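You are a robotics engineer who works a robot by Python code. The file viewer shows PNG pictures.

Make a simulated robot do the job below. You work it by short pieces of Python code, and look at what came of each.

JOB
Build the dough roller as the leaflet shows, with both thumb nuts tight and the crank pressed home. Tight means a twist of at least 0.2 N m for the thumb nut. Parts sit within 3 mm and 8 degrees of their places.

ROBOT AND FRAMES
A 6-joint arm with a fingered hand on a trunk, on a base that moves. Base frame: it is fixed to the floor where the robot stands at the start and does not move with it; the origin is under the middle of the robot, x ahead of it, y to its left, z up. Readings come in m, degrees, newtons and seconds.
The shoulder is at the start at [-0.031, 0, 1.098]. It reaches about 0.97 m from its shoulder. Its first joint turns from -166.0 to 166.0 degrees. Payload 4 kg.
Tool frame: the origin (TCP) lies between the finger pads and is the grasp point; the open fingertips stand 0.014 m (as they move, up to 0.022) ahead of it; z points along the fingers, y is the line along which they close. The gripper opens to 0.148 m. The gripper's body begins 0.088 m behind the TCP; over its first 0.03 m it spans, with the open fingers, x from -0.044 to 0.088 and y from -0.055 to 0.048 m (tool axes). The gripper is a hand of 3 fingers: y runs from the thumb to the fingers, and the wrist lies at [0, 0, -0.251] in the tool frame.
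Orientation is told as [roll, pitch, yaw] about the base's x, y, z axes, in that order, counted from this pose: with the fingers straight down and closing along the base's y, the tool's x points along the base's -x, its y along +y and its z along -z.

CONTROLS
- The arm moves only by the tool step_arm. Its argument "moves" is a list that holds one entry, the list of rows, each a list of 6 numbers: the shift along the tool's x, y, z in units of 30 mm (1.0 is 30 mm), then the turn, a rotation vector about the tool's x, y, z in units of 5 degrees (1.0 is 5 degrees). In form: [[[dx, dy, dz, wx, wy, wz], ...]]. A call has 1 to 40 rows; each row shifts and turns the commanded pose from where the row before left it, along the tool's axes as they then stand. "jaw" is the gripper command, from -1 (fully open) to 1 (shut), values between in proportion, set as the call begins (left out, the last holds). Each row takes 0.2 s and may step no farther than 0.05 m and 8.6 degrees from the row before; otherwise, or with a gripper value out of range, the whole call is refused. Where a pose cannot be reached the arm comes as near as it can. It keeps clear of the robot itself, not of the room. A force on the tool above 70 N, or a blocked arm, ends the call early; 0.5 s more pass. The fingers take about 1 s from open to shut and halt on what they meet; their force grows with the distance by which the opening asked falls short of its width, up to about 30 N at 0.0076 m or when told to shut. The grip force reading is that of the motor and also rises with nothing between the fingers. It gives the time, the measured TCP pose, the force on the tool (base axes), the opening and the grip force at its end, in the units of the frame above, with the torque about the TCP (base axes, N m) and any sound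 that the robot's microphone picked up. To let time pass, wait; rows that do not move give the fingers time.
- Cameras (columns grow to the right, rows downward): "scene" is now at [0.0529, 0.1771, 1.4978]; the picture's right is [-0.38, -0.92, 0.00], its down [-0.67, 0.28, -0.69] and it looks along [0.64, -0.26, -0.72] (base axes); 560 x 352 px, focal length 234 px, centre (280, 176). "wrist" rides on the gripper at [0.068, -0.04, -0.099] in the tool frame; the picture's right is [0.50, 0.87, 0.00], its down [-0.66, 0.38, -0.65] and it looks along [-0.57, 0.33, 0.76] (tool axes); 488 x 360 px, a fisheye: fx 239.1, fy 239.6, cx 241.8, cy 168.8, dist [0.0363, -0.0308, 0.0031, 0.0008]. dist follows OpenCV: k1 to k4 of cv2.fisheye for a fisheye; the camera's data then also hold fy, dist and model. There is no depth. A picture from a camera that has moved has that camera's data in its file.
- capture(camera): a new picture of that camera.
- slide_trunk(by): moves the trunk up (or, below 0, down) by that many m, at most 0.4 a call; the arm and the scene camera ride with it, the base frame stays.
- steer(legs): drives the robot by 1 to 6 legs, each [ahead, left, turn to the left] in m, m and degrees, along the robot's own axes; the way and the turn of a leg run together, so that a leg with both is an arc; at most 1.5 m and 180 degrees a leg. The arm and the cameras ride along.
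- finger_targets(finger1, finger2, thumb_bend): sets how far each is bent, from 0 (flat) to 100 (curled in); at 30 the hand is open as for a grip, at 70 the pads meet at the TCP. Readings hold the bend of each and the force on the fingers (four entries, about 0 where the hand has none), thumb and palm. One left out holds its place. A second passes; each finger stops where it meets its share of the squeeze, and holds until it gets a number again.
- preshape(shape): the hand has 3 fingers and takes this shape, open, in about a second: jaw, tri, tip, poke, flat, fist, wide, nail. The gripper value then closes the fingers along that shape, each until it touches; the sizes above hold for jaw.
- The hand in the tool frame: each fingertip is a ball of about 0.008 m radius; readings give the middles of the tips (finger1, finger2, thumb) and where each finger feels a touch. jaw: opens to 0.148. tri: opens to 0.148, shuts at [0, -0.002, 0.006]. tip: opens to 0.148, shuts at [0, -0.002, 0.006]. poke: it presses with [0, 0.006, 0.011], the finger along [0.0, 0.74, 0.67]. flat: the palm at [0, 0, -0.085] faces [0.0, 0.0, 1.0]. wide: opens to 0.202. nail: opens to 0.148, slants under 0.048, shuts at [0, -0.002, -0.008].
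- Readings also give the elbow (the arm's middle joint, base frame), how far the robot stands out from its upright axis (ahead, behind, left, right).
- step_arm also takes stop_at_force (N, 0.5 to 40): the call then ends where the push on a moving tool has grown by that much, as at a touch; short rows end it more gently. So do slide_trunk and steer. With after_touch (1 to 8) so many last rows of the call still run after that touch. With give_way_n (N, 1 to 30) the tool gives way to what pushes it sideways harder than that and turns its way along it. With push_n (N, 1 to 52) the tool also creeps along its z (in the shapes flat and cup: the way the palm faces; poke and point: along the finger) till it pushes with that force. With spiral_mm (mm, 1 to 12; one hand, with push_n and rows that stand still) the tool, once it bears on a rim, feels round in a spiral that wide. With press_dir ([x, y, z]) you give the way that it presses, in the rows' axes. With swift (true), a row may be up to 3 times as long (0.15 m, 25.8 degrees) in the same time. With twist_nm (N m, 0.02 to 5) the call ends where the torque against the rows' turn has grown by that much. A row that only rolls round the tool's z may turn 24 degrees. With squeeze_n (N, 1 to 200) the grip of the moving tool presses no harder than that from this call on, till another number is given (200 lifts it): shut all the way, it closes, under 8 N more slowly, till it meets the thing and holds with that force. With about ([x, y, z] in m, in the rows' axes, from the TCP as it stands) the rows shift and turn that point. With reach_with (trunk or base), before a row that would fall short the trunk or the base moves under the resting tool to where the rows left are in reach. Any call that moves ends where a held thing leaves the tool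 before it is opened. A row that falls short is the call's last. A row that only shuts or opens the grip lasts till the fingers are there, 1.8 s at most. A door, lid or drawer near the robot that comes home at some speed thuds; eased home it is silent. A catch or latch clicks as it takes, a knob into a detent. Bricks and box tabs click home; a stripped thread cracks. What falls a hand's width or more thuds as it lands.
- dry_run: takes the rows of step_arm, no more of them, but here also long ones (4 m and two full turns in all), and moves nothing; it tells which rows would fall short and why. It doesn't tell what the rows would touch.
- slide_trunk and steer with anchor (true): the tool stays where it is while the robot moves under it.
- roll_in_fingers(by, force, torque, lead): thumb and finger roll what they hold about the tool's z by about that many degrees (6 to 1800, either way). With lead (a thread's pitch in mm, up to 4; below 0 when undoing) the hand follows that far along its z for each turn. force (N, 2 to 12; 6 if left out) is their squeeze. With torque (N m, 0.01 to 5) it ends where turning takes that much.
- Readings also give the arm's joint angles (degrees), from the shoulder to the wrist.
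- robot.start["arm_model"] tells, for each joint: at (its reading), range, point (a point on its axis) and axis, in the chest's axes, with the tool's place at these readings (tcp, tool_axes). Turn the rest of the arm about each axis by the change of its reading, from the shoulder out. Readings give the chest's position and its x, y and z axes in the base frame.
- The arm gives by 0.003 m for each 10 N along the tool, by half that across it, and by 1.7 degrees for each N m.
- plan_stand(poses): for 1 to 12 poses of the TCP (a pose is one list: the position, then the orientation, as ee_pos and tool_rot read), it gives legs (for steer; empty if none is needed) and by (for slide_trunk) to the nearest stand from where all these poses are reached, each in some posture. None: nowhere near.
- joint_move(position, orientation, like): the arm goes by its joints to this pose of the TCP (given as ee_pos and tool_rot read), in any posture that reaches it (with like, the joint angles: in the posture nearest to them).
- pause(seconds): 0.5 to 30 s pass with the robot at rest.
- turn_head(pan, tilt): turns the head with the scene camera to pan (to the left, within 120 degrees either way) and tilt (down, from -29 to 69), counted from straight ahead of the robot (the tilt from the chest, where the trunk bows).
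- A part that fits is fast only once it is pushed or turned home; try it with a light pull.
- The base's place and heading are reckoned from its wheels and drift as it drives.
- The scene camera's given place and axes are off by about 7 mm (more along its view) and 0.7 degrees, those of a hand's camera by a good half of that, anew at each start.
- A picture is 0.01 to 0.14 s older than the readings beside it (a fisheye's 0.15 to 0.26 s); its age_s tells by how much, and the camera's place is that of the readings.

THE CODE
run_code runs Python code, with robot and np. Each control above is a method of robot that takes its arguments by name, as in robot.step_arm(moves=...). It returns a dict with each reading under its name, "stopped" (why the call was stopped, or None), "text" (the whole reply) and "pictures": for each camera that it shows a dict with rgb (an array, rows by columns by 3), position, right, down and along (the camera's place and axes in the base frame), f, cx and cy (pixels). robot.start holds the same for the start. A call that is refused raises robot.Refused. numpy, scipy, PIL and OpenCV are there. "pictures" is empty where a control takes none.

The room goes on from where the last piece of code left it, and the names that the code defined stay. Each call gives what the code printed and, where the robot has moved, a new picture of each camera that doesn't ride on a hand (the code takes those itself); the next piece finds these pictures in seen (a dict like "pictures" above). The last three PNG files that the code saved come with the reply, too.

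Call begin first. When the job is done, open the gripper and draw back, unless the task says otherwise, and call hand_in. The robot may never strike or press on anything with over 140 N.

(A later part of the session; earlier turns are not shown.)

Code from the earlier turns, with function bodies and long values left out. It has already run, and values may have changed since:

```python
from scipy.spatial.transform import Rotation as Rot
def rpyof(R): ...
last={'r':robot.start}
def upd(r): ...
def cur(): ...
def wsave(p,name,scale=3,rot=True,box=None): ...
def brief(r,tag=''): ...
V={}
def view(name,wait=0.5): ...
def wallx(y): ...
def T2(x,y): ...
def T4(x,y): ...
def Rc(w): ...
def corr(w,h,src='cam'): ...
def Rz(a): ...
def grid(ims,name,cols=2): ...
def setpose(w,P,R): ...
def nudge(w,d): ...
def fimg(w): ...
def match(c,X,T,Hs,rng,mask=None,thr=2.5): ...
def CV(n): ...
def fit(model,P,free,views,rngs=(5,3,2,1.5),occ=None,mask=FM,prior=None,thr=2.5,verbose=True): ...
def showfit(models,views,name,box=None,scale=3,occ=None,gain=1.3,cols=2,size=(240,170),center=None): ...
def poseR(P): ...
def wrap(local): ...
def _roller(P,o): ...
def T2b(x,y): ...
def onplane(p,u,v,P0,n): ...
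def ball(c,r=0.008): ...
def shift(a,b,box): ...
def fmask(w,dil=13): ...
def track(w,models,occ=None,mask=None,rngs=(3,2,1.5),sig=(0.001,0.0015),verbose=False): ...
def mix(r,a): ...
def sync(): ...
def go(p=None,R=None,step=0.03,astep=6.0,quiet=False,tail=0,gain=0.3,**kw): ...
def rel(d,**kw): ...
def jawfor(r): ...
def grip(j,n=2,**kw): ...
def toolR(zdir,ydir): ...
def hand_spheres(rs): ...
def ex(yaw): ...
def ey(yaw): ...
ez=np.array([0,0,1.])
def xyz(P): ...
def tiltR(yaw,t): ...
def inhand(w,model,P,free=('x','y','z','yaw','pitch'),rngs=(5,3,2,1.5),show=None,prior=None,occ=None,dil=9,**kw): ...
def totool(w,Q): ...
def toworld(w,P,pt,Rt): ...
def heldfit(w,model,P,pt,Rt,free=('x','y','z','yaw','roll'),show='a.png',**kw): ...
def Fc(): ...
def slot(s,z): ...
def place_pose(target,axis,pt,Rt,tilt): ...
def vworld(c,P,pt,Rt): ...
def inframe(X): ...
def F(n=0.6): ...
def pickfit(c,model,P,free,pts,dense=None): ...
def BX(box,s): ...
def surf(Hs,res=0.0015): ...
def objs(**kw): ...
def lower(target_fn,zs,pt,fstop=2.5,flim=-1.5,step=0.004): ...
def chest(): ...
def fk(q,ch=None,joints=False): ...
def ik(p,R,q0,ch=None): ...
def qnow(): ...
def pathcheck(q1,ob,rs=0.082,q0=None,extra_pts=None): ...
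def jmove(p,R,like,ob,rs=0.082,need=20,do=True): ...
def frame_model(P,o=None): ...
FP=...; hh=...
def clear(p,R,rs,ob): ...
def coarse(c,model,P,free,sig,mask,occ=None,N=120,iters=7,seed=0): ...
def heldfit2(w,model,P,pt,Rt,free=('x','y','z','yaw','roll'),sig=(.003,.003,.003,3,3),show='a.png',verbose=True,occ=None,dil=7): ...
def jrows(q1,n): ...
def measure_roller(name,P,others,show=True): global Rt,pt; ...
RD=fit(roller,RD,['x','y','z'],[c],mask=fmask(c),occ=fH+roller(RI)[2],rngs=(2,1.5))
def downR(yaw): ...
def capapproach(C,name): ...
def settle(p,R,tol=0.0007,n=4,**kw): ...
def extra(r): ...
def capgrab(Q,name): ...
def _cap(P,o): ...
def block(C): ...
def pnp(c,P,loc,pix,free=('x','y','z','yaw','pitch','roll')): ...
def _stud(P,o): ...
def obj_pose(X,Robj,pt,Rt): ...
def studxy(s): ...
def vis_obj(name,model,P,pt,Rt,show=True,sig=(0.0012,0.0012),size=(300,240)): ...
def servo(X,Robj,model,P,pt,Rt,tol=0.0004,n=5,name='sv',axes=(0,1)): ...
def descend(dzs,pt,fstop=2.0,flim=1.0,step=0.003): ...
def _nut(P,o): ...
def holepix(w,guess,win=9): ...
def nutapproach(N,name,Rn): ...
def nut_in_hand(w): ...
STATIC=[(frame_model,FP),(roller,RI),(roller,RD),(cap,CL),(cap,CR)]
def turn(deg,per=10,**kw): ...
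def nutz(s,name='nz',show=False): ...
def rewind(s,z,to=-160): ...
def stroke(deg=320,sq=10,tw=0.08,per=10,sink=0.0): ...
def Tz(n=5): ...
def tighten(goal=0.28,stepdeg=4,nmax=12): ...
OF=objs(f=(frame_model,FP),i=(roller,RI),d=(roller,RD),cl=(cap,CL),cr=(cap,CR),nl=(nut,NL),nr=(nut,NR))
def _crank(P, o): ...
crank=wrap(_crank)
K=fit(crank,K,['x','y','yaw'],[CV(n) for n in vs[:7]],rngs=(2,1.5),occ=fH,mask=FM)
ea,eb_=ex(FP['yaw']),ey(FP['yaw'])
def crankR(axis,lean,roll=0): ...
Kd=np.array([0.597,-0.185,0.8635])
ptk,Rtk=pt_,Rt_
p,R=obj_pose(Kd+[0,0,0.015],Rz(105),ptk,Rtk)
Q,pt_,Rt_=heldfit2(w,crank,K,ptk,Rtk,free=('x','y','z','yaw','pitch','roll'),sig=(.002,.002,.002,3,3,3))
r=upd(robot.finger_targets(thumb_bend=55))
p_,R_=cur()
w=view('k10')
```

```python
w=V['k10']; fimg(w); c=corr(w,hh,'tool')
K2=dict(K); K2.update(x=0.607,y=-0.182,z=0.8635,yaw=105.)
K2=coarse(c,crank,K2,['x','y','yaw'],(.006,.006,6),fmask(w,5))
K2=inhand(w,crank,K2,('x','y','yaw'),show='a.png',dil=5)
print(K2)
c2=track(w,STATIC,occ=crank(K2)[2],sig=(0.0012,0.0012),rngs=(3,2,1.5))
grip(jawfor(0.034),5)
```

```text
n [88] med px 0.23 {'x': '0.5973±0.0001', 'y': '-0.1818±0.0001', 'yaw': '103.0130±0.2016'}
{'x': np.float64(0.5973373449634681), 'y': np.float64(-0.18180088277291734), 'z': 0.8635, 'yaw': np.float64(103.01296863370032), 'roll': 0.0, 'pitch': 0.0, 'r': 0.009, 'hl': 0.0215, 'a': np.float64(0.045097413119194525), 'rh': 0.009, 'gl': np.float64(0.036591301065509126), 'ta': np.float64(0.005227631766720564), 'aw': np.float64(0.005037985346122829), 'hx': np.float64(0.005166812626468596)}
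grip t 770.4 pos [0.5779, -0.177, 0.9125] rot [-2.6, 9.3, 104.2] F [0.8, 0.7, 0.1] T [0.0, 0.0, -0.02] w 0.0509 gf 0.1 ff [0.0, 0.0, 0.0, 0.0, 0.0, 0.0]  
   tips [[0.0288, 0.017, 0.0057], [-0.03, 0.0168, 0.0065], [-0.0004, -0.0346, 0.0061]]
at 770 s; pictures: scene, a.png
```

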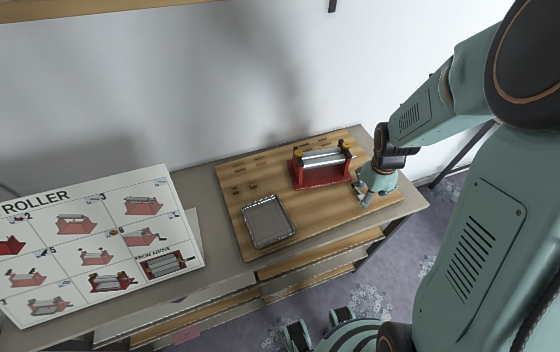

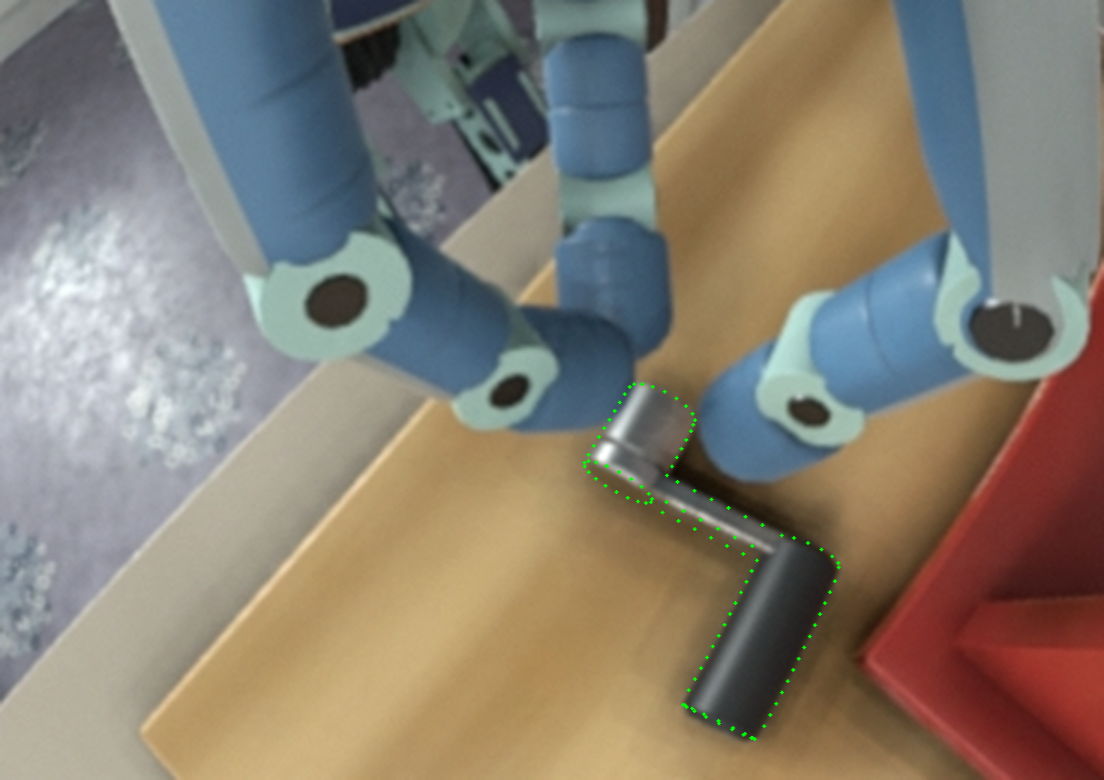

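```python
ak=ex(K2['yaw'])
def kgrasp(L,roll,xh=0.0155,zh=0.0085):
    R=crankR(ak,L,roll); X=xyz(K2)+ak*xh
    return X-R@np.array([0,-0.012,zh]),R
for L in (25,28,32):
    p,R=kgrasp(L,5.5)
    tips=np.array([[0.008,0.006,0.006],[-0.008,0.006,0.006],[0,-0.03,0.006]])
    T=(p+tips@R.T-xyz(K2))@Rz(K2['yaw'])
    print(L,p,rpyof(R),ik(p,R,qnow()),clear(p,R,[0.011,0.011,0.034],OF)); print(T)
    pt,Rt=R.T@(xyz(K2)-p),R.T@Rz(K2['yaw'])
    for rl in (0,10):
        Xo=slot(-1,0.925)-eb_*0.122
        Ro=Rz(FP['yaw']+90)@Rot.from_euler('x',rl,degrees=True).as_matrix()
        p2,R2=obj_pose(Xo,Ro,pt,Rt); print('  ins',rl,p2,ik(p2,R2,[33,37,0,85,31,70,133]),clear(p2,R2,[0.009,0.009,0.03],OF))
print(qnow())
```

```text
25 [ 0.5837 -0.1727  0.8723] [  6.0645 -24.8771 100.4539] (array([ 32.9,  33.2,   0. , 103.7,  20.9,  59.8, 120.2]), 0.0) {'f': (24.8, 36), 'i': (75.4, 34), 'd': (46.2, 34), 'cl': (166.7, 34), 'cr': (43.7, 32), 'nl': (176.8, 34), 'nr': (73.6, 32), 'board': -1.2, 'wall': 245.5}
[[ 0.0072  0.018   0.0006]
 [ 0.0217  0.0174  0.0073]
 [ 0.0144 -0.0181  0.0005]]
  ins 0 [ 0.7013 -0.1894  0.9338] (array([ 30.8,  37.7,   0. ,  80.9,  25. ,  72.8, 141.3]), 0.0) {'f': (4.4, 26), 'i': (11.9, 44), 'd': (2.5, 14), 'cl': (153.5, 19), 'cr': (2.0, 24), 'nl': (151.1, 19), 'nr': (18.5, 23), 'board': 60.9, 'wall': 155.7}
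  ins 10 [ 0.703  -0.1895  0.9356] (array([ 29. ,  43.5,   0. ,  70.1,  19.9,  84.3, 150.1]), 0.0) {'f': (4.9, 27), 'i': (12.1, 44), 'd': (2.4, 14), 'cl': (154.2, 19), 'cr': (2.3, 24), 'nl': (149.1, 19), 'nr': (12.2, 22), 'board': 57.8, 'wall': 117.9}
28 [ 0.5838 -0.1731  0.8721] [  6.2237 -27.8598 100.0956] (array([ 33.8,  34.8,   0. , 101.8,  22.2,  62.9, 118.8]), 0.0) {'f': (23.8, 36), 'i': (75.9, 34), 'd': (47.2, 34), 'cl': (169.0, 34), 'cr': (45.3, 32), 'nl': (179.0, 34), 'nr': (74.8, 32), 'board': -1.7, 'wall': 244.2}
[[ 0.0073  0.0181  0.0002]
 [ 0.0214  0.0173  0.0077]
 [ 0.0143 -0.0181  0.0005]]
  ins 0 [ 0.7013 -0.1898  0.9336] (array([ 31.8,  39. ,   0. ,  79.6,  27.2,  75.1, 139.8]), 0.0) {'f': (5.7, 27), 'i': (12.0, 44), 'd': (2.6, 14), 'cl': (156.8, 19), 'cr': (3.5, 24), 'nl': (154.3, 19), 'nr': (19.2, 24), 'board': 60.5, 'wall': 156.1}
  ins 10 [ 0.7029 -0.1899  0.9354] (array([ 30. ,  44.6,   0. ,  69. ,  22.2,  86.1, 148.9]), 0.0) {'f': (5.8, 27), 'i': (12.2, 44), 'd': (2.5, 14), 'cl': (157.5, 21), 'cr': (3.8, 24), 'nl': (152.3, 19), 'nr': (13.1, 23), 'board': 57.7, 'wall': 121.0}
32 [ 0.5839 -0.1736  0.8718] [  6.4777 -31.8353  99.5856] (array([ 35. ,  37. ,   0. ,  99.3,  23.7,  67. , 117.3]), 0.0) {'f': (22.3, 36), 'i': (76.8, 34), 'd': (48.7, 34), 'cl': (172.1, 34), 'cr': (47.4, 33), 'nl': (181.8, 34), 'nr': (76.7, 32), 'board': -2.4, 'wall': 242.7}
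[[ 0.0074  0.0181 -0.0004]
 [ 0.021   0.0173  0.0081]
 [ 0.0142 -0.0181  0.0004]]
  ins 0 [ 0.7012 -0.1903  0.9333] (array([ 33.1,  40.8,   0. ,  77.9,  29.9,  78.1, 138. ]), 0.0) {'f': (6.8, 29), 'i': (12.2, 44), 'd': (2.6, 14), 'cl': (160.8, 21), 'cr': (5.5, 26), 'nl': (158.3, 21), 'nr': (20.1, 24), 'board': 59.9, 'wall': 156.6}
  ins 10 [ 0.7028 -0.1904  0.9352] (array([ 31.3,  46.3,   0. ,  67.6,  25.1,  88.5, 147.6]), 0.0) {'f': (6.9, 29), 'i': (12.3, 44), 'd': (2.5, 14), 'cl': (161.1, 22), 'cr': (5.4, 27), 'nl': (156.5, 21), 'nr': (14.5, 23), 'board': 57.7, 'wall': 125.3}
[ 22.4  12.4   0.  128.   -6.6  24.  149.5]
at 770 s; pictures: none, as the robot has not moved
```

```python
p,R=kgrasp(28,5.5)
rel([0,0,0.02],quiet=True)
r=upd(robot.finger_targets(finger1=66,finger2=66)); print(r['fingertips'],r['bend'])
go(p+[0,0,0.05],R,step=0.015,astep=4); settle(p+[0,0,0.02]+R[:,1]*0.002,R,step=0.012)
w=view('k11'); K3=inhand(w,crank,K2,('x','y','yaw'),show='a.png',dil=5); print(w['tips'])
```

```text
[[0.0152, 0.008, 0.006], [-0.0139, 0.0088, 0.0056], [-0.0004, -0.0346, 0.0061]] [65.0, 65.0, 56.0]
go err[ 0.3 -0.6 -0.6] t 774.4 pos [0.5841, -0.1737, 0.9215] rot [6.3, -27.9, 100.2] F [0.6, 0.4, -0.2] T [0.0, 0.02, -0.02] w 0.0287 gf 0.0 ff [0.1, 0.0, 0.0, 0.1, 0.0, 0.0]  
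settle err [-0.2 -0.6  0.2] [6.3, -27.9, 100.2] [0.0, 0.1, 0.4]
n [91] med px 0.39 {'x': '0.5965±0.0001', 'y': '-0.1813±0.0001', 'yaw': '102.6917±0.1632'}
[[ 0.0129  0.008   0.0061]
 [-0.0139  0.0088  0.0056]
 [-0.0004 -0.0346  0.0061]]
at 778 s; pictures: scene, a.png
```

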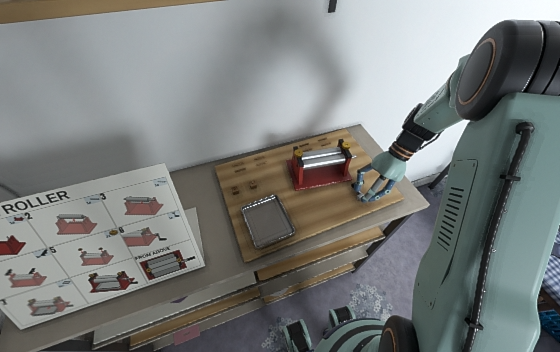

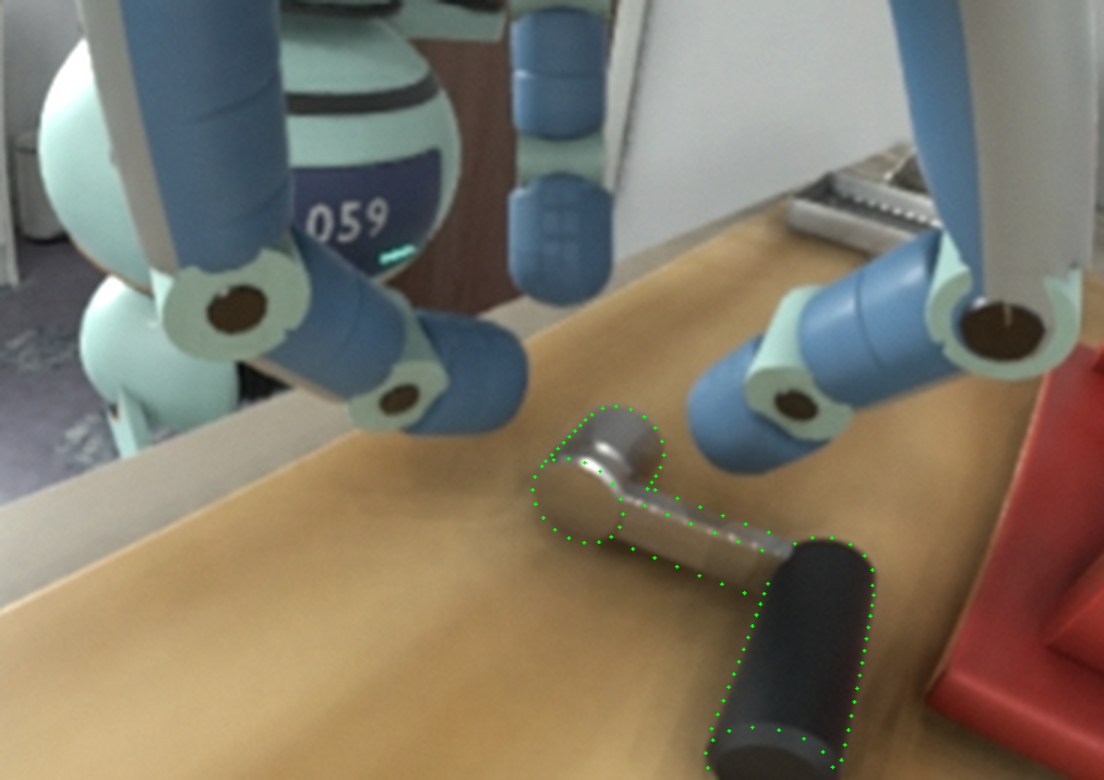

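```python
r=upd(robot.finger_targets(finger1=70,finger2=70,thumb_bend=54)); print(r['fingertips'],r['bend'])
K2=K3; ak=ex(K2['yaw']); p,R=kgrasp(28,5.5)
pg=p+R[:,1]*0.003
settle(pg+[0,0,0.008],R,step=0.006)
def tipsK(K_):
    p_,R_=cur(); return (p_+np.array(last['r']['fingertips'])@R_.T-xyz(K_))@Rz(K_['yaw'])
print(tipsK(K2))
for dz in (0.004,0.002,0.002,0.001):
    r=rel([0,0,-dz],step=0.003,stop_at_force=2.0,gain=0.15,quiet=True); f,t=F(); print(cur()[0]-pg,f,last['r']['touch'],last['r']['finger forces'])
    if r['stopped'] or f[2]>0.9: break
print(tipsK(K2))
w=view('k12'); K3=inhand(w,crank,K2,('x','y','yaw'),show='a.png',dil=5)
```

```text
[[0.007, 0.0038, 0.0058], [-0.0073, 0.0045, 0.007], [0.0001, -0.0371, 0.0053]] [70.0, 69.0, 54.0]
settle err [ 0.4  0.3 -0.3] [6.3, -28.0, 99.7] [-0.2, 0.5, -0.6]
[[ 0.0082  0.0183  0.0086]
 [ 0.0214  0.0185  0.0143]
 [ 0.0141 -0.0227  0.0083]]
Traceback (most recent call last):
  File "code117", line 9, in <module>
    r=rel([0,0,-dz],step=0.003,stop_at_force=2.0,gain=0.15,quiet=True); f,t=F(); print(cur()[0]-pg,f,last['r']['touch'],last['r']['finger forces'])
                                                                                                     ~~~~~~~~~^^^^^^^^^
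KeyError: 'touch'
at 781 s; pictures: scene
```

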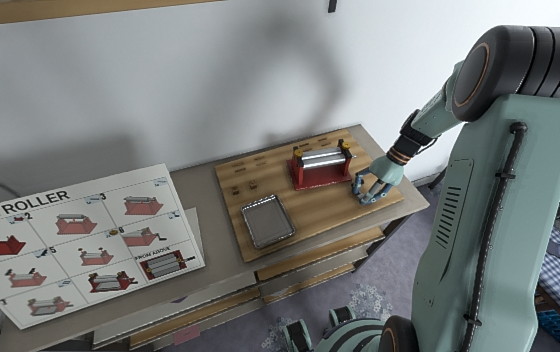

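```python
print(cur()[0]-pg); print(tipsK(K2))
for dz in (0.002,0.002,0.001):
    r=rel([0,0,-dz],step=0.003,stop_at_force=2.0,gain=0.15,quiet=True); f,t=F(); print(cur()[0]-pg,f,last['r'].get('touch'),last['r']['finger forces'])
    if r['stopped'] or f[2]>0.9: break
print(tipsK(K2))
w=view('k12'); K3=inhand(w,crank,K2,('x','y','yaw'),show='a.png',dil=5)
```

```text
[0.0004 0.0014 0.0038]
[[ 0.0093  0.0181  0.0047]
 [ 0.0225  0.0182  0.0104]
 [ 0.0152 -0.023   0.0044]]
[0.0013 0.0009 0.0024] [0.11 0.06 0.56] None [0.0, 0.0, 0.0, 0.0, 0.3, 0.0]
go err[-0.9 -0.2  0.7] t 783.2 pos [0.5796, -0.173, 0.8731] rot [6.2, -28.0, 99.8] F [-0.9, 0.6, 0.4] T [0.02, -0.05, 0.02] w 0.0273 gf 0.1 ff [0.0, 0.0, 0.0, 0.0, 1.0, 0.0] STOP:stopped in row 1: the force on the tool changed by as much as was asked; the commanded pose now lies on the row's line, as far along as the tool got {'stopped in row 1': "the force on the tool changed by as much as was asked; the commanded pose now lies on the row's line, as far along as the tool got"}
[-0.0003  0.0003  0.0007] [-0.1   0.55  0.57] [None, None, [0.0076, -0.0409, -0.0018]] [0.0, 0.0, 0.0, 0.0, 0.9, 0.1]
[[ 0.0084  0.019   0.0016]
 [ 0.0216  0.0192  0.0073]
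 [ 0.0151 -0.0219  0.0001]]
n [78] med px 0.31 {'x': '0.5961±0.0001', 'y': '-0.1827±0.0001', 'yaw': '103.8316±0.1580'}
at 784 s; pictures: scene, a.png
```

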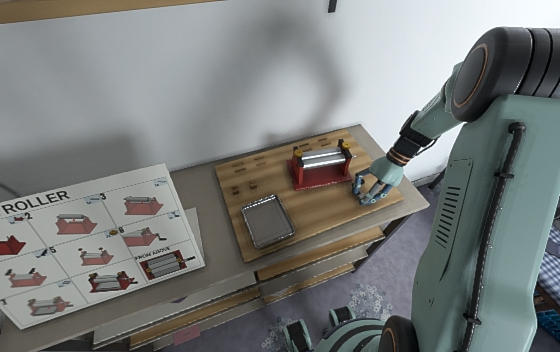

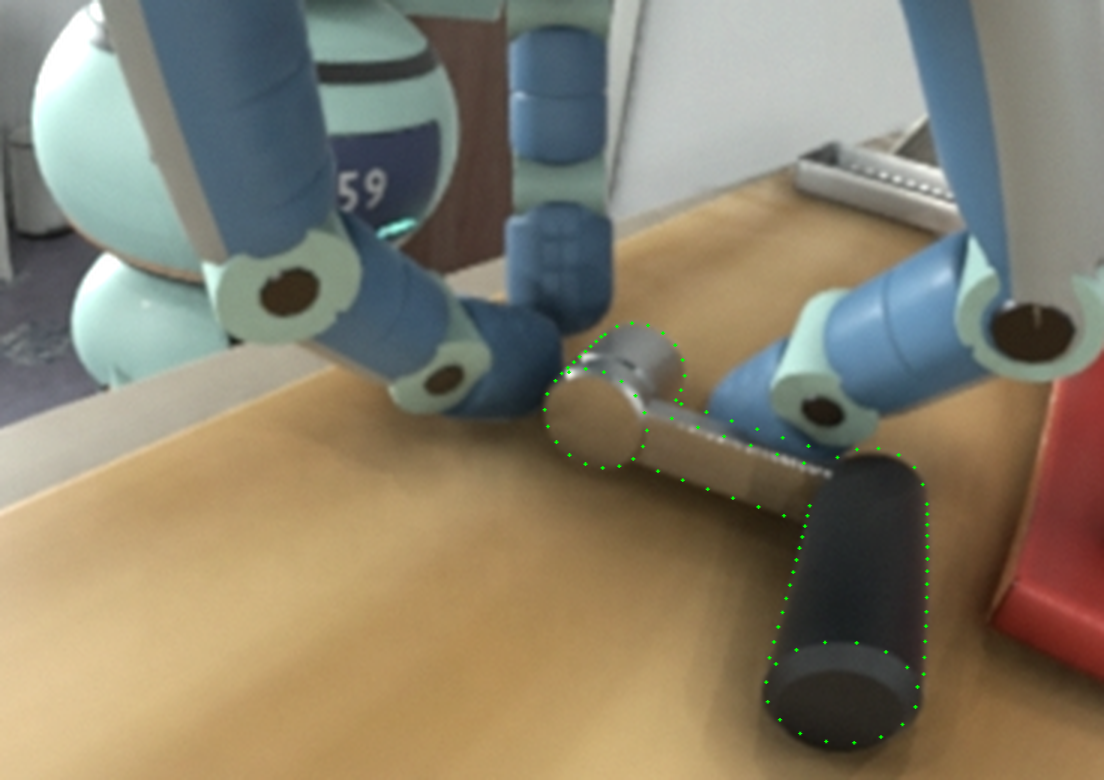

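```python
K2=K3; ak=ex(K2['yaw']); print(tipsK(K2))
p_,R_=cur(); print(R_.T@(xyz(K2)+ak*0.0145-p_))
rel(-R_[:,1]*0.002+ak*0.0003,quiet=True,gain=0.1)
print(tipsK(K2))
grip(1,8,squeeze_n=20); print(last['r'].get('touch'))
w=view('k13'); K3=inhand(w,crank,K2,('x','y','z','yaw','pitch','roll'),show='a.png',dil=5); print(tipsK(K3),last['r']['mean force'])
```

```text
[[ 0.01    0.0183  0.0014]
 [ 0.0232  0.0182  0.0071]
 [ 0.0158 -0.0232  0.0016]]
[ 0.0026 -0.0145  0.0077]
[[ 0.0096  0.0144  0.0005]
 [ 0.0227  0.0143  0.0062]
 [ 0.0141 -0.027   0.0003]]
grip t 787.0 pos [0.5837, -0.1725, 0.8724] rot [6.3, -28.0, 99.8] F [0.6, 0.2, 1.0] T [0.0, 0.01, 0.01] w 0.0159 gf 19.7 ff [0.1, 0.1, 0.0, 0.1, 16.3, 0.0]  
   tips [[0.0043, 0.0009, 0.007], [-0.005, 0.0006, 0.0053], [-0.0004, -0.0263, 0.0047]]
[None, None, [0.0011, -0.0213, 0.0058]]
n [69] med px 0.27 {'x': '0.5986±0.0001', 'y': '-0.1834±0.0003', 'z': '0.8634±0.0003', 'yaw': '102.9011±0.2110', 'pitch': '1.2126±0.3311', 'roll': '1.1961±0.2861'}
[[ 0.0134  0.0138  0.001 ]
 [ 0.0208  0.0129  0.0068]
 [ 0.0164 -0.0137  0.0026]] [0.14, 0.49, 1.38]
at 788 s; pictures: scene, a.png
```

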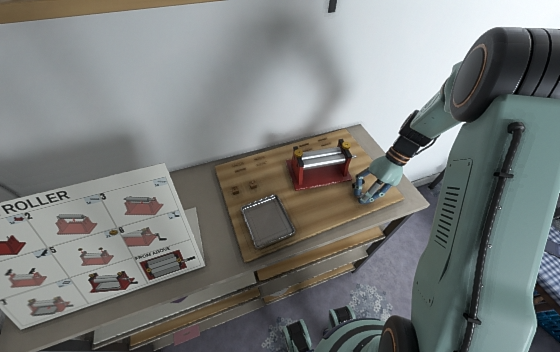

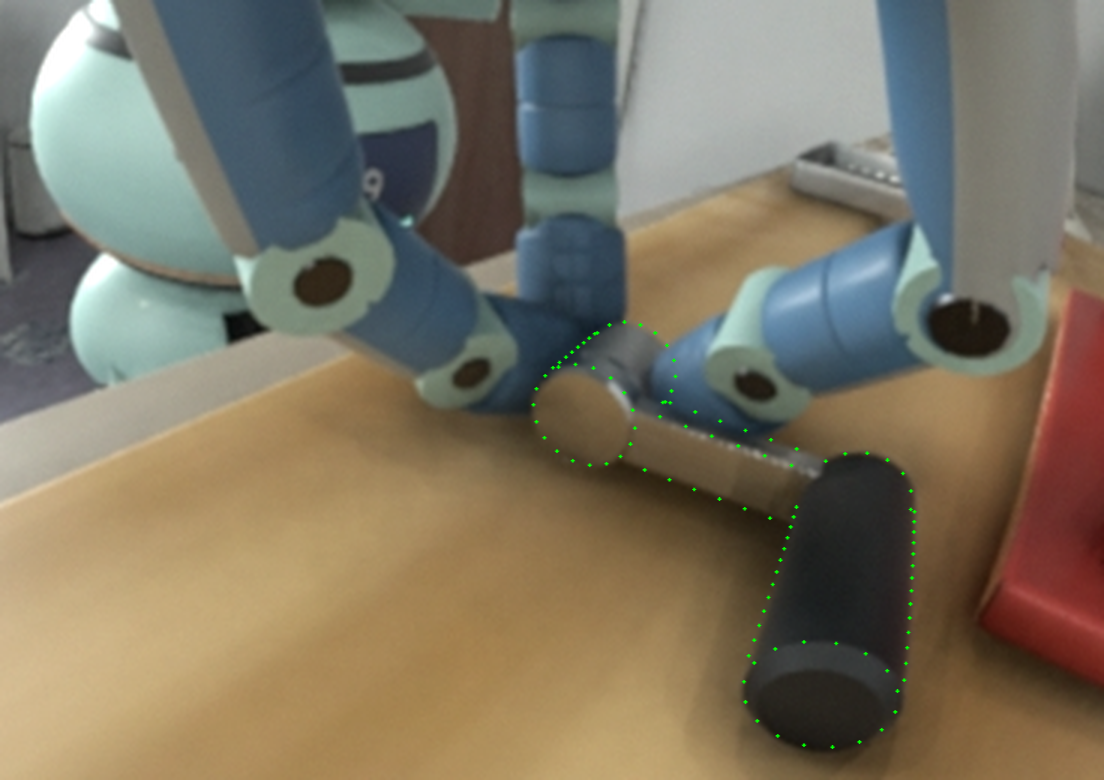

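```python
ptk,Rtk=totool(V['k13'],K3); print(ptk,Rtk)
rel([0,0,0.012],step=0.004)
ALL=('x','y','z','yaw','pitch','roll')
for i in range(2):
    w=view('k14',wait=1.5); Q,pt_,Rt_=heldfit2(w,crank,K,ptk,Rtk,free=ALL,sig=(.002,.002,.002,3,4,4),dil=5)
    print(pt_,np.degrees(Rot.from_matrix(Rtk.T@Rt_).as_rotvec()),last['r']['gripper_width'],last['r'].get('touch'))
```

```text
[ 0.0159 -0.0129  0.0004] [[-0.8715  0.0376 -0.4889]
 [ 0.0003  0.9971  0.0761]
 [ 0.4904  0.0662 -0.869 ]]
go err[ 1.3 -0.5 -1.2] t 788.5 pos [0.583, -0.1728, 0.8836] rot [6.3, -28.0, 99.7] F [-0.5, -0.3, -0.4] T [-0.03, 0.04, -0.01] w 0.0157 gf 19.8 ff [0.0, 0.0, 0.0, 0.1, 15.5, 0.1]  
n [72] med px 0.37 {'x': '0.5980±0.0001', 'y': '-0.1831±0.0004', 'z': '0.8730±0.0003', 'yaw': '0.2073±0.2235', 'pitch': '1.6542±0.2669', 'roll': '2.2543±0.3875'}
[ 0.0161 -0.0131  0.002 ] [ 1.1138 -2.5578  0.2539] 0.0157 [None, None, [0.0007, -0.0208, 0.0061]]
n [71] med px 0.34 {'x': '0.5980±0.0001', 'y': '-0.1830±0.0004', 'z': '0.8729±0.0003', 'yaw': '0.1483±0.2229', 'pitch': '1.5335±0.2585', 'roll': '2.3015±0.3768'}
[ 0.0161 -0.0132  0.0021] [ 0.9857 -2.5791  0.1942] 0.0157 [None, None, [0.0013, -0.0205, 0.0069]]
at 791 s; pictures: scene, a.png
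```

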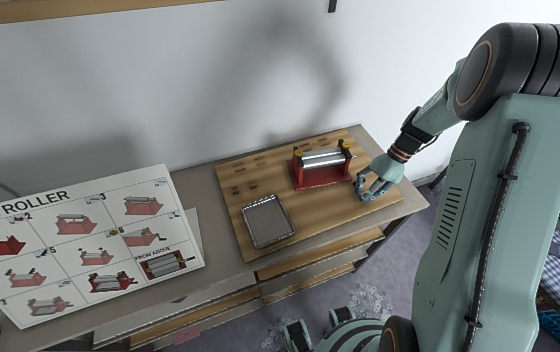

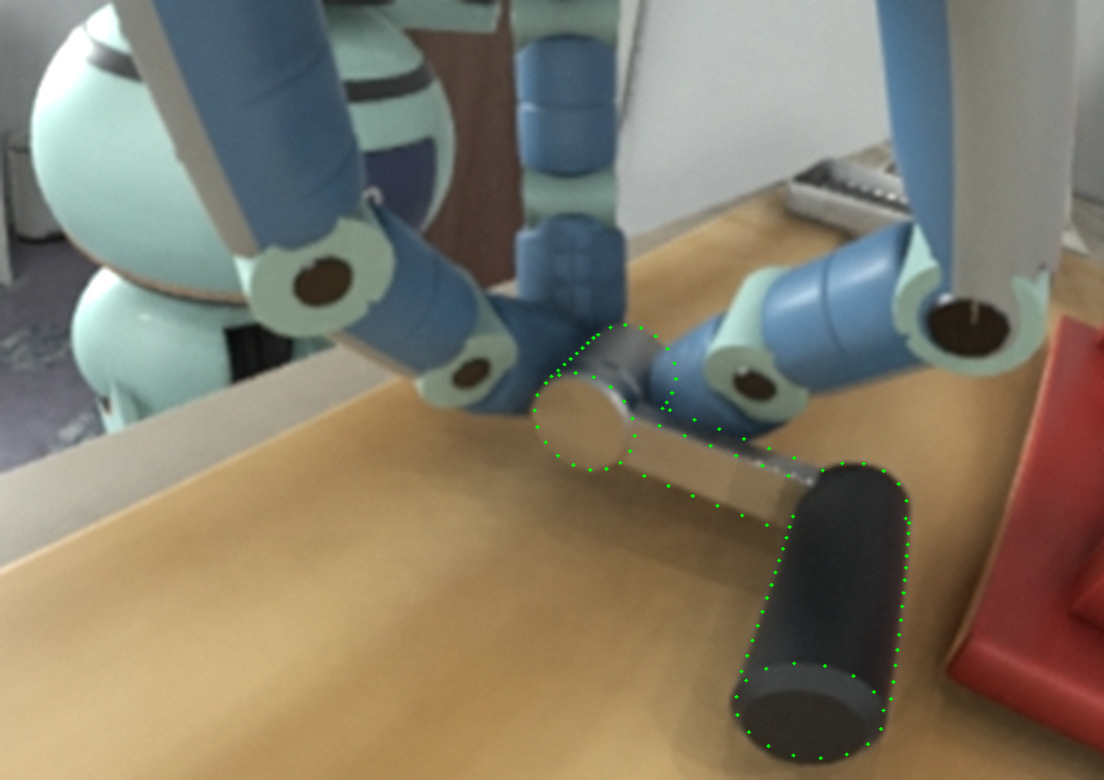

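```python
ptk,Rtk=pt_,Rt_
Rko=Rz(FP['yaw']+90)@Rot.from_euler('x',5,degrees=True).as_matrix()
def kpose(b,da=0,dz=0): return obj_pose(slot(-1,0.925)+eb_*b+ea*da+ez*dz,Rko,ptk,Rtk)
for a in [(-0.16,-0.08,0.005),(-0.16,0,0),(-0.15,0,0),(-0.122,0,0)]:
    p,R=kpose(*a); print(p,rpyof(R),ik(p,R,qnow()),clear(p,R,[0.006,0.006,0.026],OF))
rel([0,0,0.035],step=0.012)
go(*kpose(-0.16,-0.08,0.005),step=0.015,astep=3)
go(*kpose(-0.16),step=0.015,astep=3)
settle(*kpose(-0.15),step=0.006)
w=view('k15'); Q,pt_,Rt_=heldfit2(w,crank,K,ptk,Rtk,free=ALL,sig=(.002,.002,.002,3,4,4),dil=5,show='b.png')
print(pt_,np.degrees(Rot.from_matrix(Rtk.T@Rt_).as_rotvec()))
c,Qv=vis_obj('k15',crank,K,pt_,Rt_)
```

```text
[ 0.6192 -0.2219  0.9409] [  9.3568 -26.4402  82.6121] (array([ 38.3,  33. ,   0. ,  90.9,  23.3,  73.6, 134.6]), 0.0) {'f': (63.5, 44), 'i': (93.5, 36), 'd': (54.0, 38), 'cl': (208.1, 21), 'cr': (62.3, 42), 'nl': (215.5, 44), 'nr': (73.3, 34), 'board': 67.4, 'wall': 233.7}
[ 0.6991 -0.2258  0.9359] [  9.3568 -26.4402  82.6121] (array([ 34. ,  42.5,   0. ,  72.3,  23.8,  80.4, 141.9]), 0.0) {'f': (42.3, 26), 'i': (48.1, 44), 'd': (16.1, 29), 'cl': (191.8, 19), 'cr': (38.7, 23), 'nl': (188.1, 19), 'nr': (42.6, 22), 'board': 62.4, 'wall': 154.1}
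[ 0.6996 -0.2158  0.9359] [  9.3568 -26.4402  82.6121] (array([ 33.1,  41.7,   0. ,  73.9,  24. ,  79.4, 142.3]), 0.0) {'f': (32.4, 26), 'i': (38.4, 44), 'd': (8.2, 29), 'cl': (182.0, 19), 'cr': (29.0, 23), 'nl': (178.4, 19), 'nr': (35.0, 22), 'board': 62.4, 'wall': 152.9}
[ 0.701  -0.1878  0.9359] [  9.3568 -26.4402  82.6121] (array([ 30.8,  39.5,   0. ,  77.8,  24.8,  76.9, 143.5]), 0.0) {'f': (5.0, 27), 'i': (13.0, 44), 'd': (0.8, 44), 'cl': (154.5, 19), 'cr': (1.8, 24), 'nl': (151.3, 19), 'nr': (17.0, 24), 'board': 62.4, 'wall': 149.4}
go err[-0.2  0.8  1.1] t 792.4 pos [0.5819, -0.1716, 0.9206] rot [6.4, -27.8, 99.7] F [0.0, 0.9, -0.3] T [0.02, 0.04, 0.01] w 0.0157 gf 19.9 ff [0.1, 0.0, 0.0, 0.0, 15.5, 0.1]  
go err[ 0.1 -0.6  0.4] t 794.1 pos [0.6193, -0.2225, 0.9413] rot [9.0, -26.2, 82.8] F [-0.3, 1.1, -0.1] T [0.0, 0.01, -0.01] w 0.0157 gf 20.5 ff [0.0, 0.0, 0.1, 0.0, 15.3, 0.1]  
go err[ 0.5  1.2 -0.5] t 795.7 pos [0.6996, -0.2246, 0.9354] rot [9.0, -26.2, 82.9] F [1.1, -0.6, -0.4] T [0.0, 0.03, 0.0] w 0.0157 gf 19.9 ff [0.0, 0.0, 0.0, 0.0, 15.1, 0.1]  
settle err [-0.1 -1.5 -0.4] [9.2, -26.3, 82.7] [-0.4, -0.1, 0.1]
n [69] med px 0.39 {'x': '0.7105±0.0001', 'y': '-0.2327±0.0003', 'z': '0.9252±0.0003', 'yaw': '-0.3863±0.2404', 'pitch': '-1.1872±0.3891', 'roll': '-1.2465±0.3810'}
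[ 0.017  -0.0132  0.001 ] [-1.2412  1.153  -0.5022]
k15 read [-0.0164 -0.1528  0.9252] vis [-0.0166 -0.1531  0.926 ] rot [ 3.6  1.3 89.5] F [0.01, 0.06, -0.7]
at 799 s; pictures: scene, b.png, a.png
```

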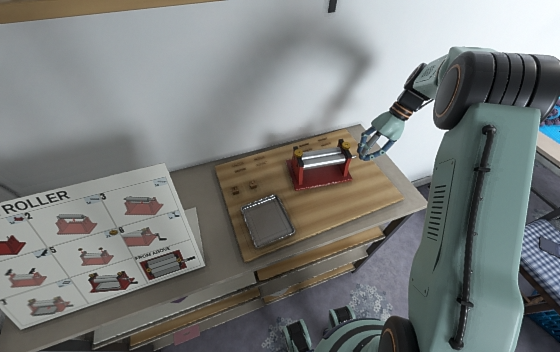

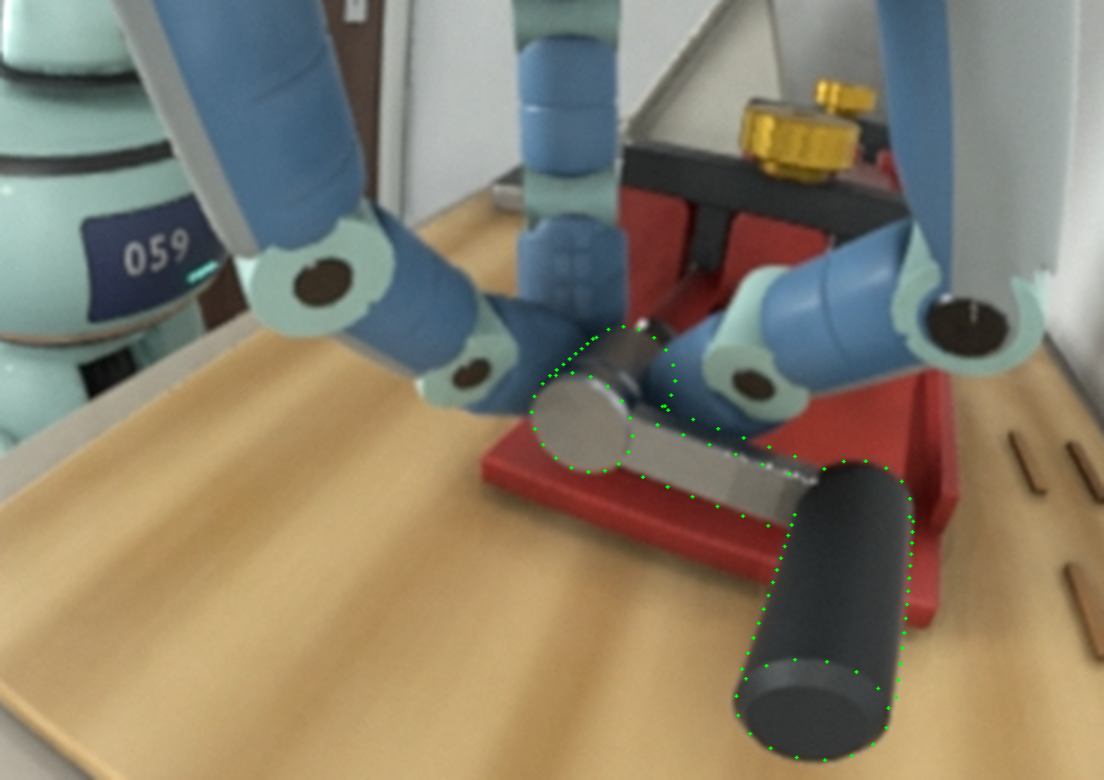

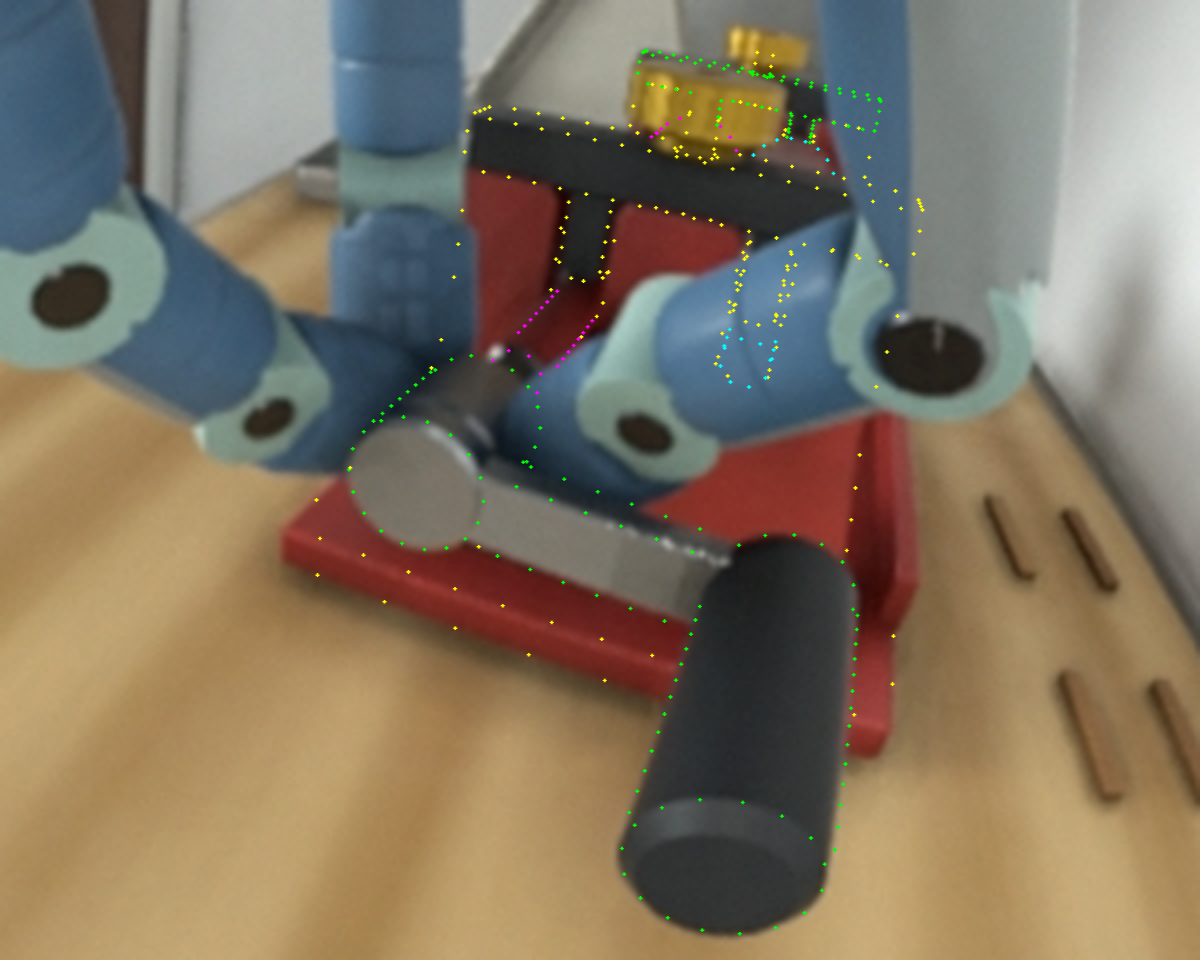

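```python
ptk,Rtk=pt_,Rt_
settle(*kpose(-0.142),step=0.005)
Xk=slot(-1,0.925)-eb_*0.142
for i in range(3):
    w=view('k16'); Q,pt_,Rt_=heldfit2(w,crank,K,ptk,Rtk,free=ALL,sig=(.001,.001,.001,2,2,2),dil=5,show=None,verbose=False)
    print(pt_,np.degrees(Rot.from_matrix(Rtk.T@Rt_).as_rotvec()))
    c,Qv=vis_obj('k16',crank,K,pt_,Rt_,size=(200,160))
    mouth=xyz(Qv)+Qv['R0'][:,0]*0.0215; print('mouth',inframe(mouth))
    d=np.array([-0.016,0,0.925])-inframe(mouth); d[1]=0
    if np.abs(d).max()<0.0005 or i==2: break
    rel(Rz(FP['yaw'])@d*0.8,quiet=True,gain=0)
showfit([(crank,Qv)]+STATIC,[c],'a.png',box=(170,60,290,180),scale=8,cols=1,gain=1.8)
print(RD)
```

```text
settle err [-1.  -0.   0.1] [10.6, -27.5, 82.4] [-0.1, -0.3, -0.3]
[ 0.017  -0.0132  0.001 ] [-0.1739  0.3604 -0.1833]
k16 read [-0.017  -0.1421  0.9252] vis [-0.0174 -0.1428  0.9255] rot [ 4.6  0.4 89.8] F [-0.13, -0.01, -0.45]
mouth [-0.0174 -0.1213  0.9253]
[ 0.017  -0.0132  0.001 ] [-0.1061  0.3759 -0.1512]
k16 read [-0.0149 -0.1421  0.9248] vis [-0.0161 -0.142   0.9254] rot [ 4.7  0.5 89.9] F [0.05, 0.21, -0.42]
mouth [-0.016  -0.1205  0.9252]
{'x': np.float64(0.7172933253751544), 'y': np.float64(-0.0807397282952573), 'z': np.float64(0.9249873927052968), 'yaw': np.float64(-2.803727238487332), 'hl': 0.07, 'r': 0.015, 'ra': np.float64(0.004212024807901427), 'll': 0.0177, 'lr': 0.0452, 'short': 0, 'roll': 0.0}
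at 804 s; pictures: scene, a.png
```

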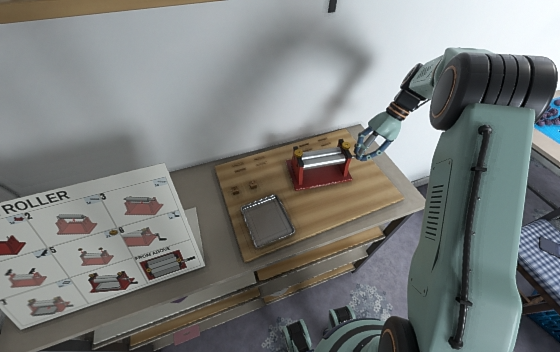

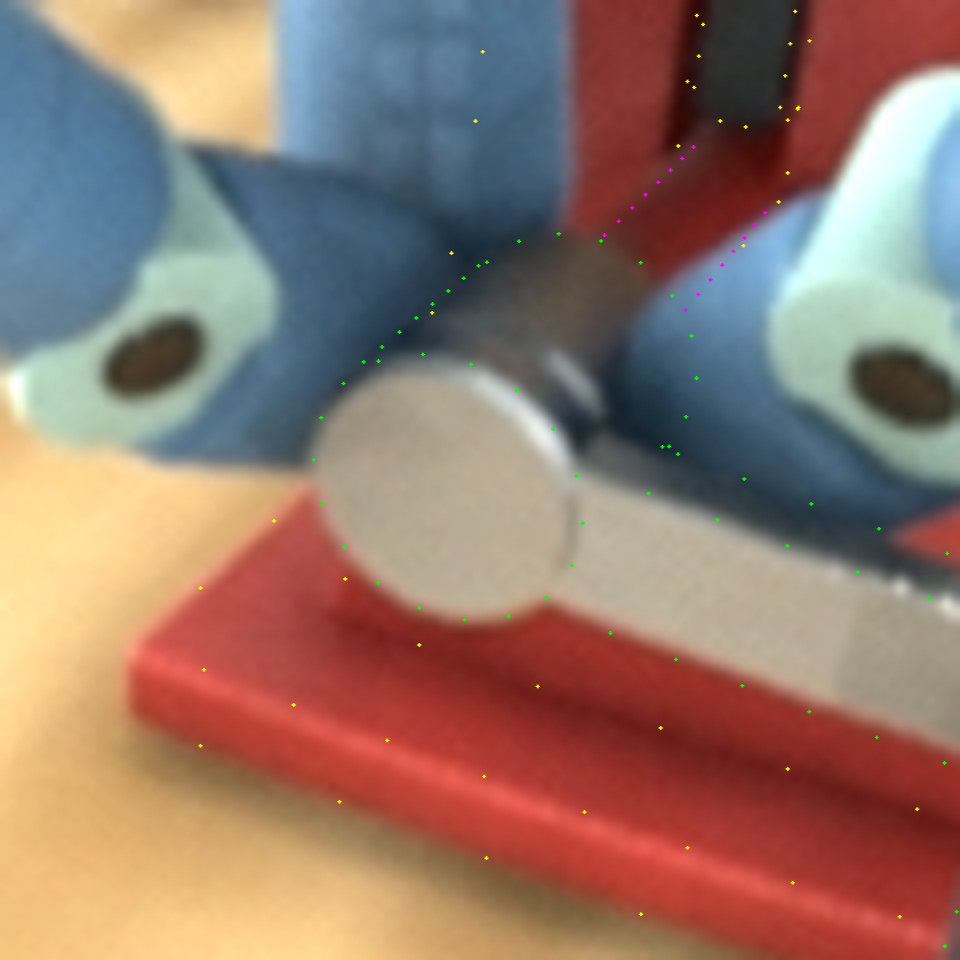

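```python
ptk,Rtk=pt_,Rt_
def kmouth():
    p_,R_=cur(); return inframe(p_+R_@(ptk+Rtk[:,0]*0.0215))
def kadv(ds,fstop=2.5,flim=2.0):
    for d in ds:
        r=rel(eb_*d,step=0.003,stop_at_force=fstop,gain=0.0,quiet=True)
        snd=[l for l in r['text'].split('\n') if 'sound' in l.lower() or 'click' in l.lower()]
        f,t=F(); f=Rz(FP['yaw']).T@f; print(kmouth(),f,t,last['r']['gripper_width'],snd)
        if r['stopped'] or -f[1]>flim: return False
    return True
kadv([0.003,0.002,0.002,0.002,0.002])
c,Qv=vis_obj('k17',crank,K,ptk,Rtk,size=(260,220))
```

```text
[-0.0149 -0.1184  0.9247] [-0.3756 -0.0985 -0.47  ] [-0.04  0.01  0.02] 0.0157 []
[-0.0151 -0.1152  0.9247] [-0.2648 -0.1131 -0.96  ] [0.03 0.   0.02] 0.0157 []
[-0.0168 -0.1142  0.9245] [ 0.1791 -0.1815 -0.96  ] [-0.01  0.01 -0.03] 0.0157 []
[-0.0161 -0.1109  0.9242] [-0.4773  0.1368 -0.28  ] [0.01 0.04 0.01] 0.0157 []
[-0.0167 -0.11    0.9244] [ 0.2885 -0.1661 -0.07  ] [ 0.02  0.   -0.03] 0.0157 []
k17 read [-0.0167 -0.1315  0.9246] vis [-0.0167 -0.1315  0.9246] rot [ 4.7  0.4 90. ] F [0.73, 0.33, 0.41]
at 811 s; pictures: scene, a.png
```

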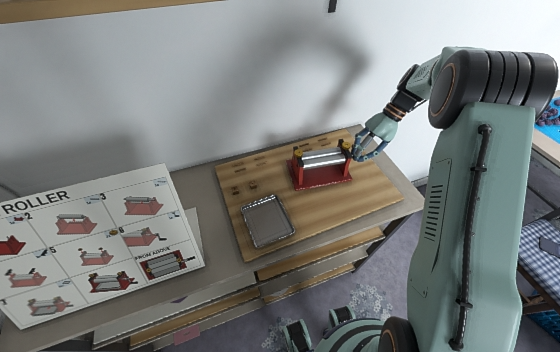

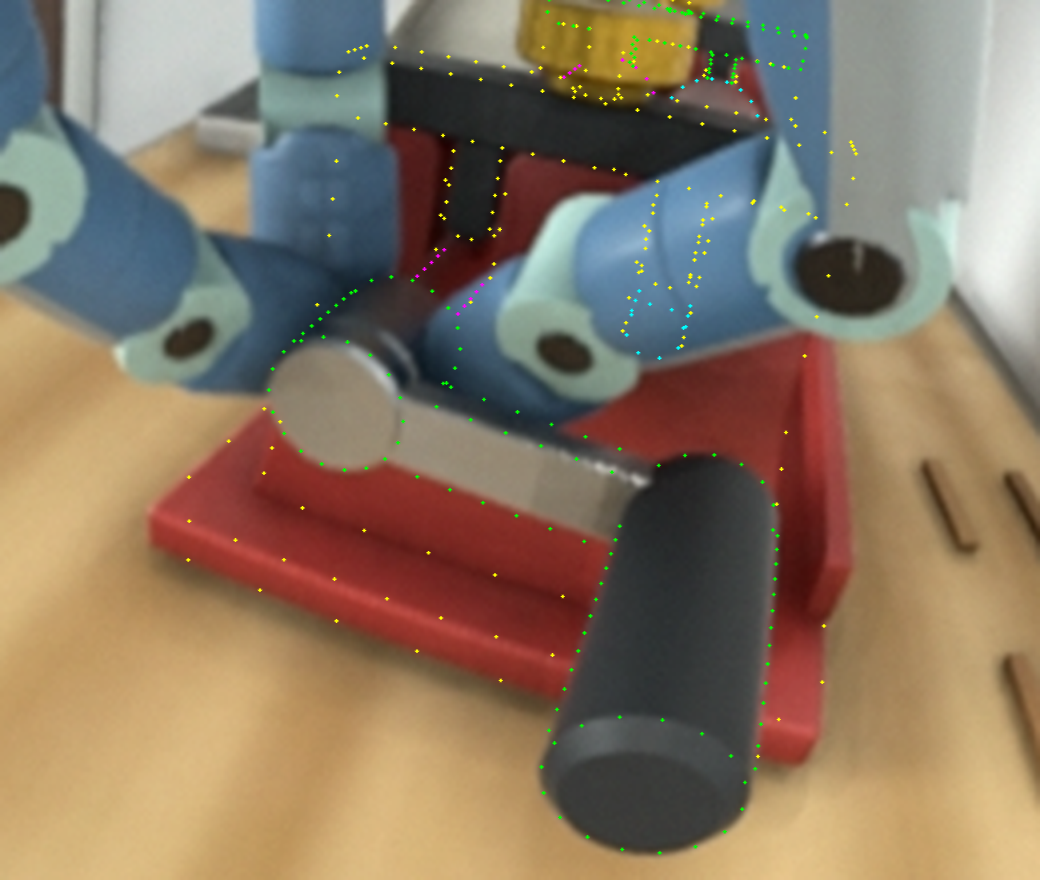

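```python
kadv([0.002,0.002,0.002,0.002,0.002],fstop=3.5,flim=2.5)
c,Qv=vis_obj('k17',crank,K,ptk,Rtk,size=(260,220))
```

```text
[-0.0156 -0.1075  0.9242] [-0.2494 -0.2225  0.35  ] [0.01 0.02 0.02] 0.0157 []
[-0.0167 -0.1047  0.9245] [ 0.202  -0.2404  0.06  ] [0.02 0.01 0.04] 0.0157 []
[-0.0163 -0.1025  0.9244] [-0.5074 -0.0649  0.55  ] [0.01 0.01 0.05] 0.0156 []
[-0.0158 -0.1009  0.9241] [-0.3885 -0.4495 -0.73  ] [ 0.   -0.01  0.02] 0.0156 []
[-0.0167 -0.0996  0.9247] [ 0.7727 -1.2637 -0.43  ] [ 0.   -0.02 -0.03] 0.0156 []
k17 read [-0.0168 -0.1211  0.9249] vis [-0.0167 -0.122   0.9249] rot [ 4.8  0.4 89.9] F [0.6, -1.36, -0.23]
at 817 s; pictures: scene, a.png
```

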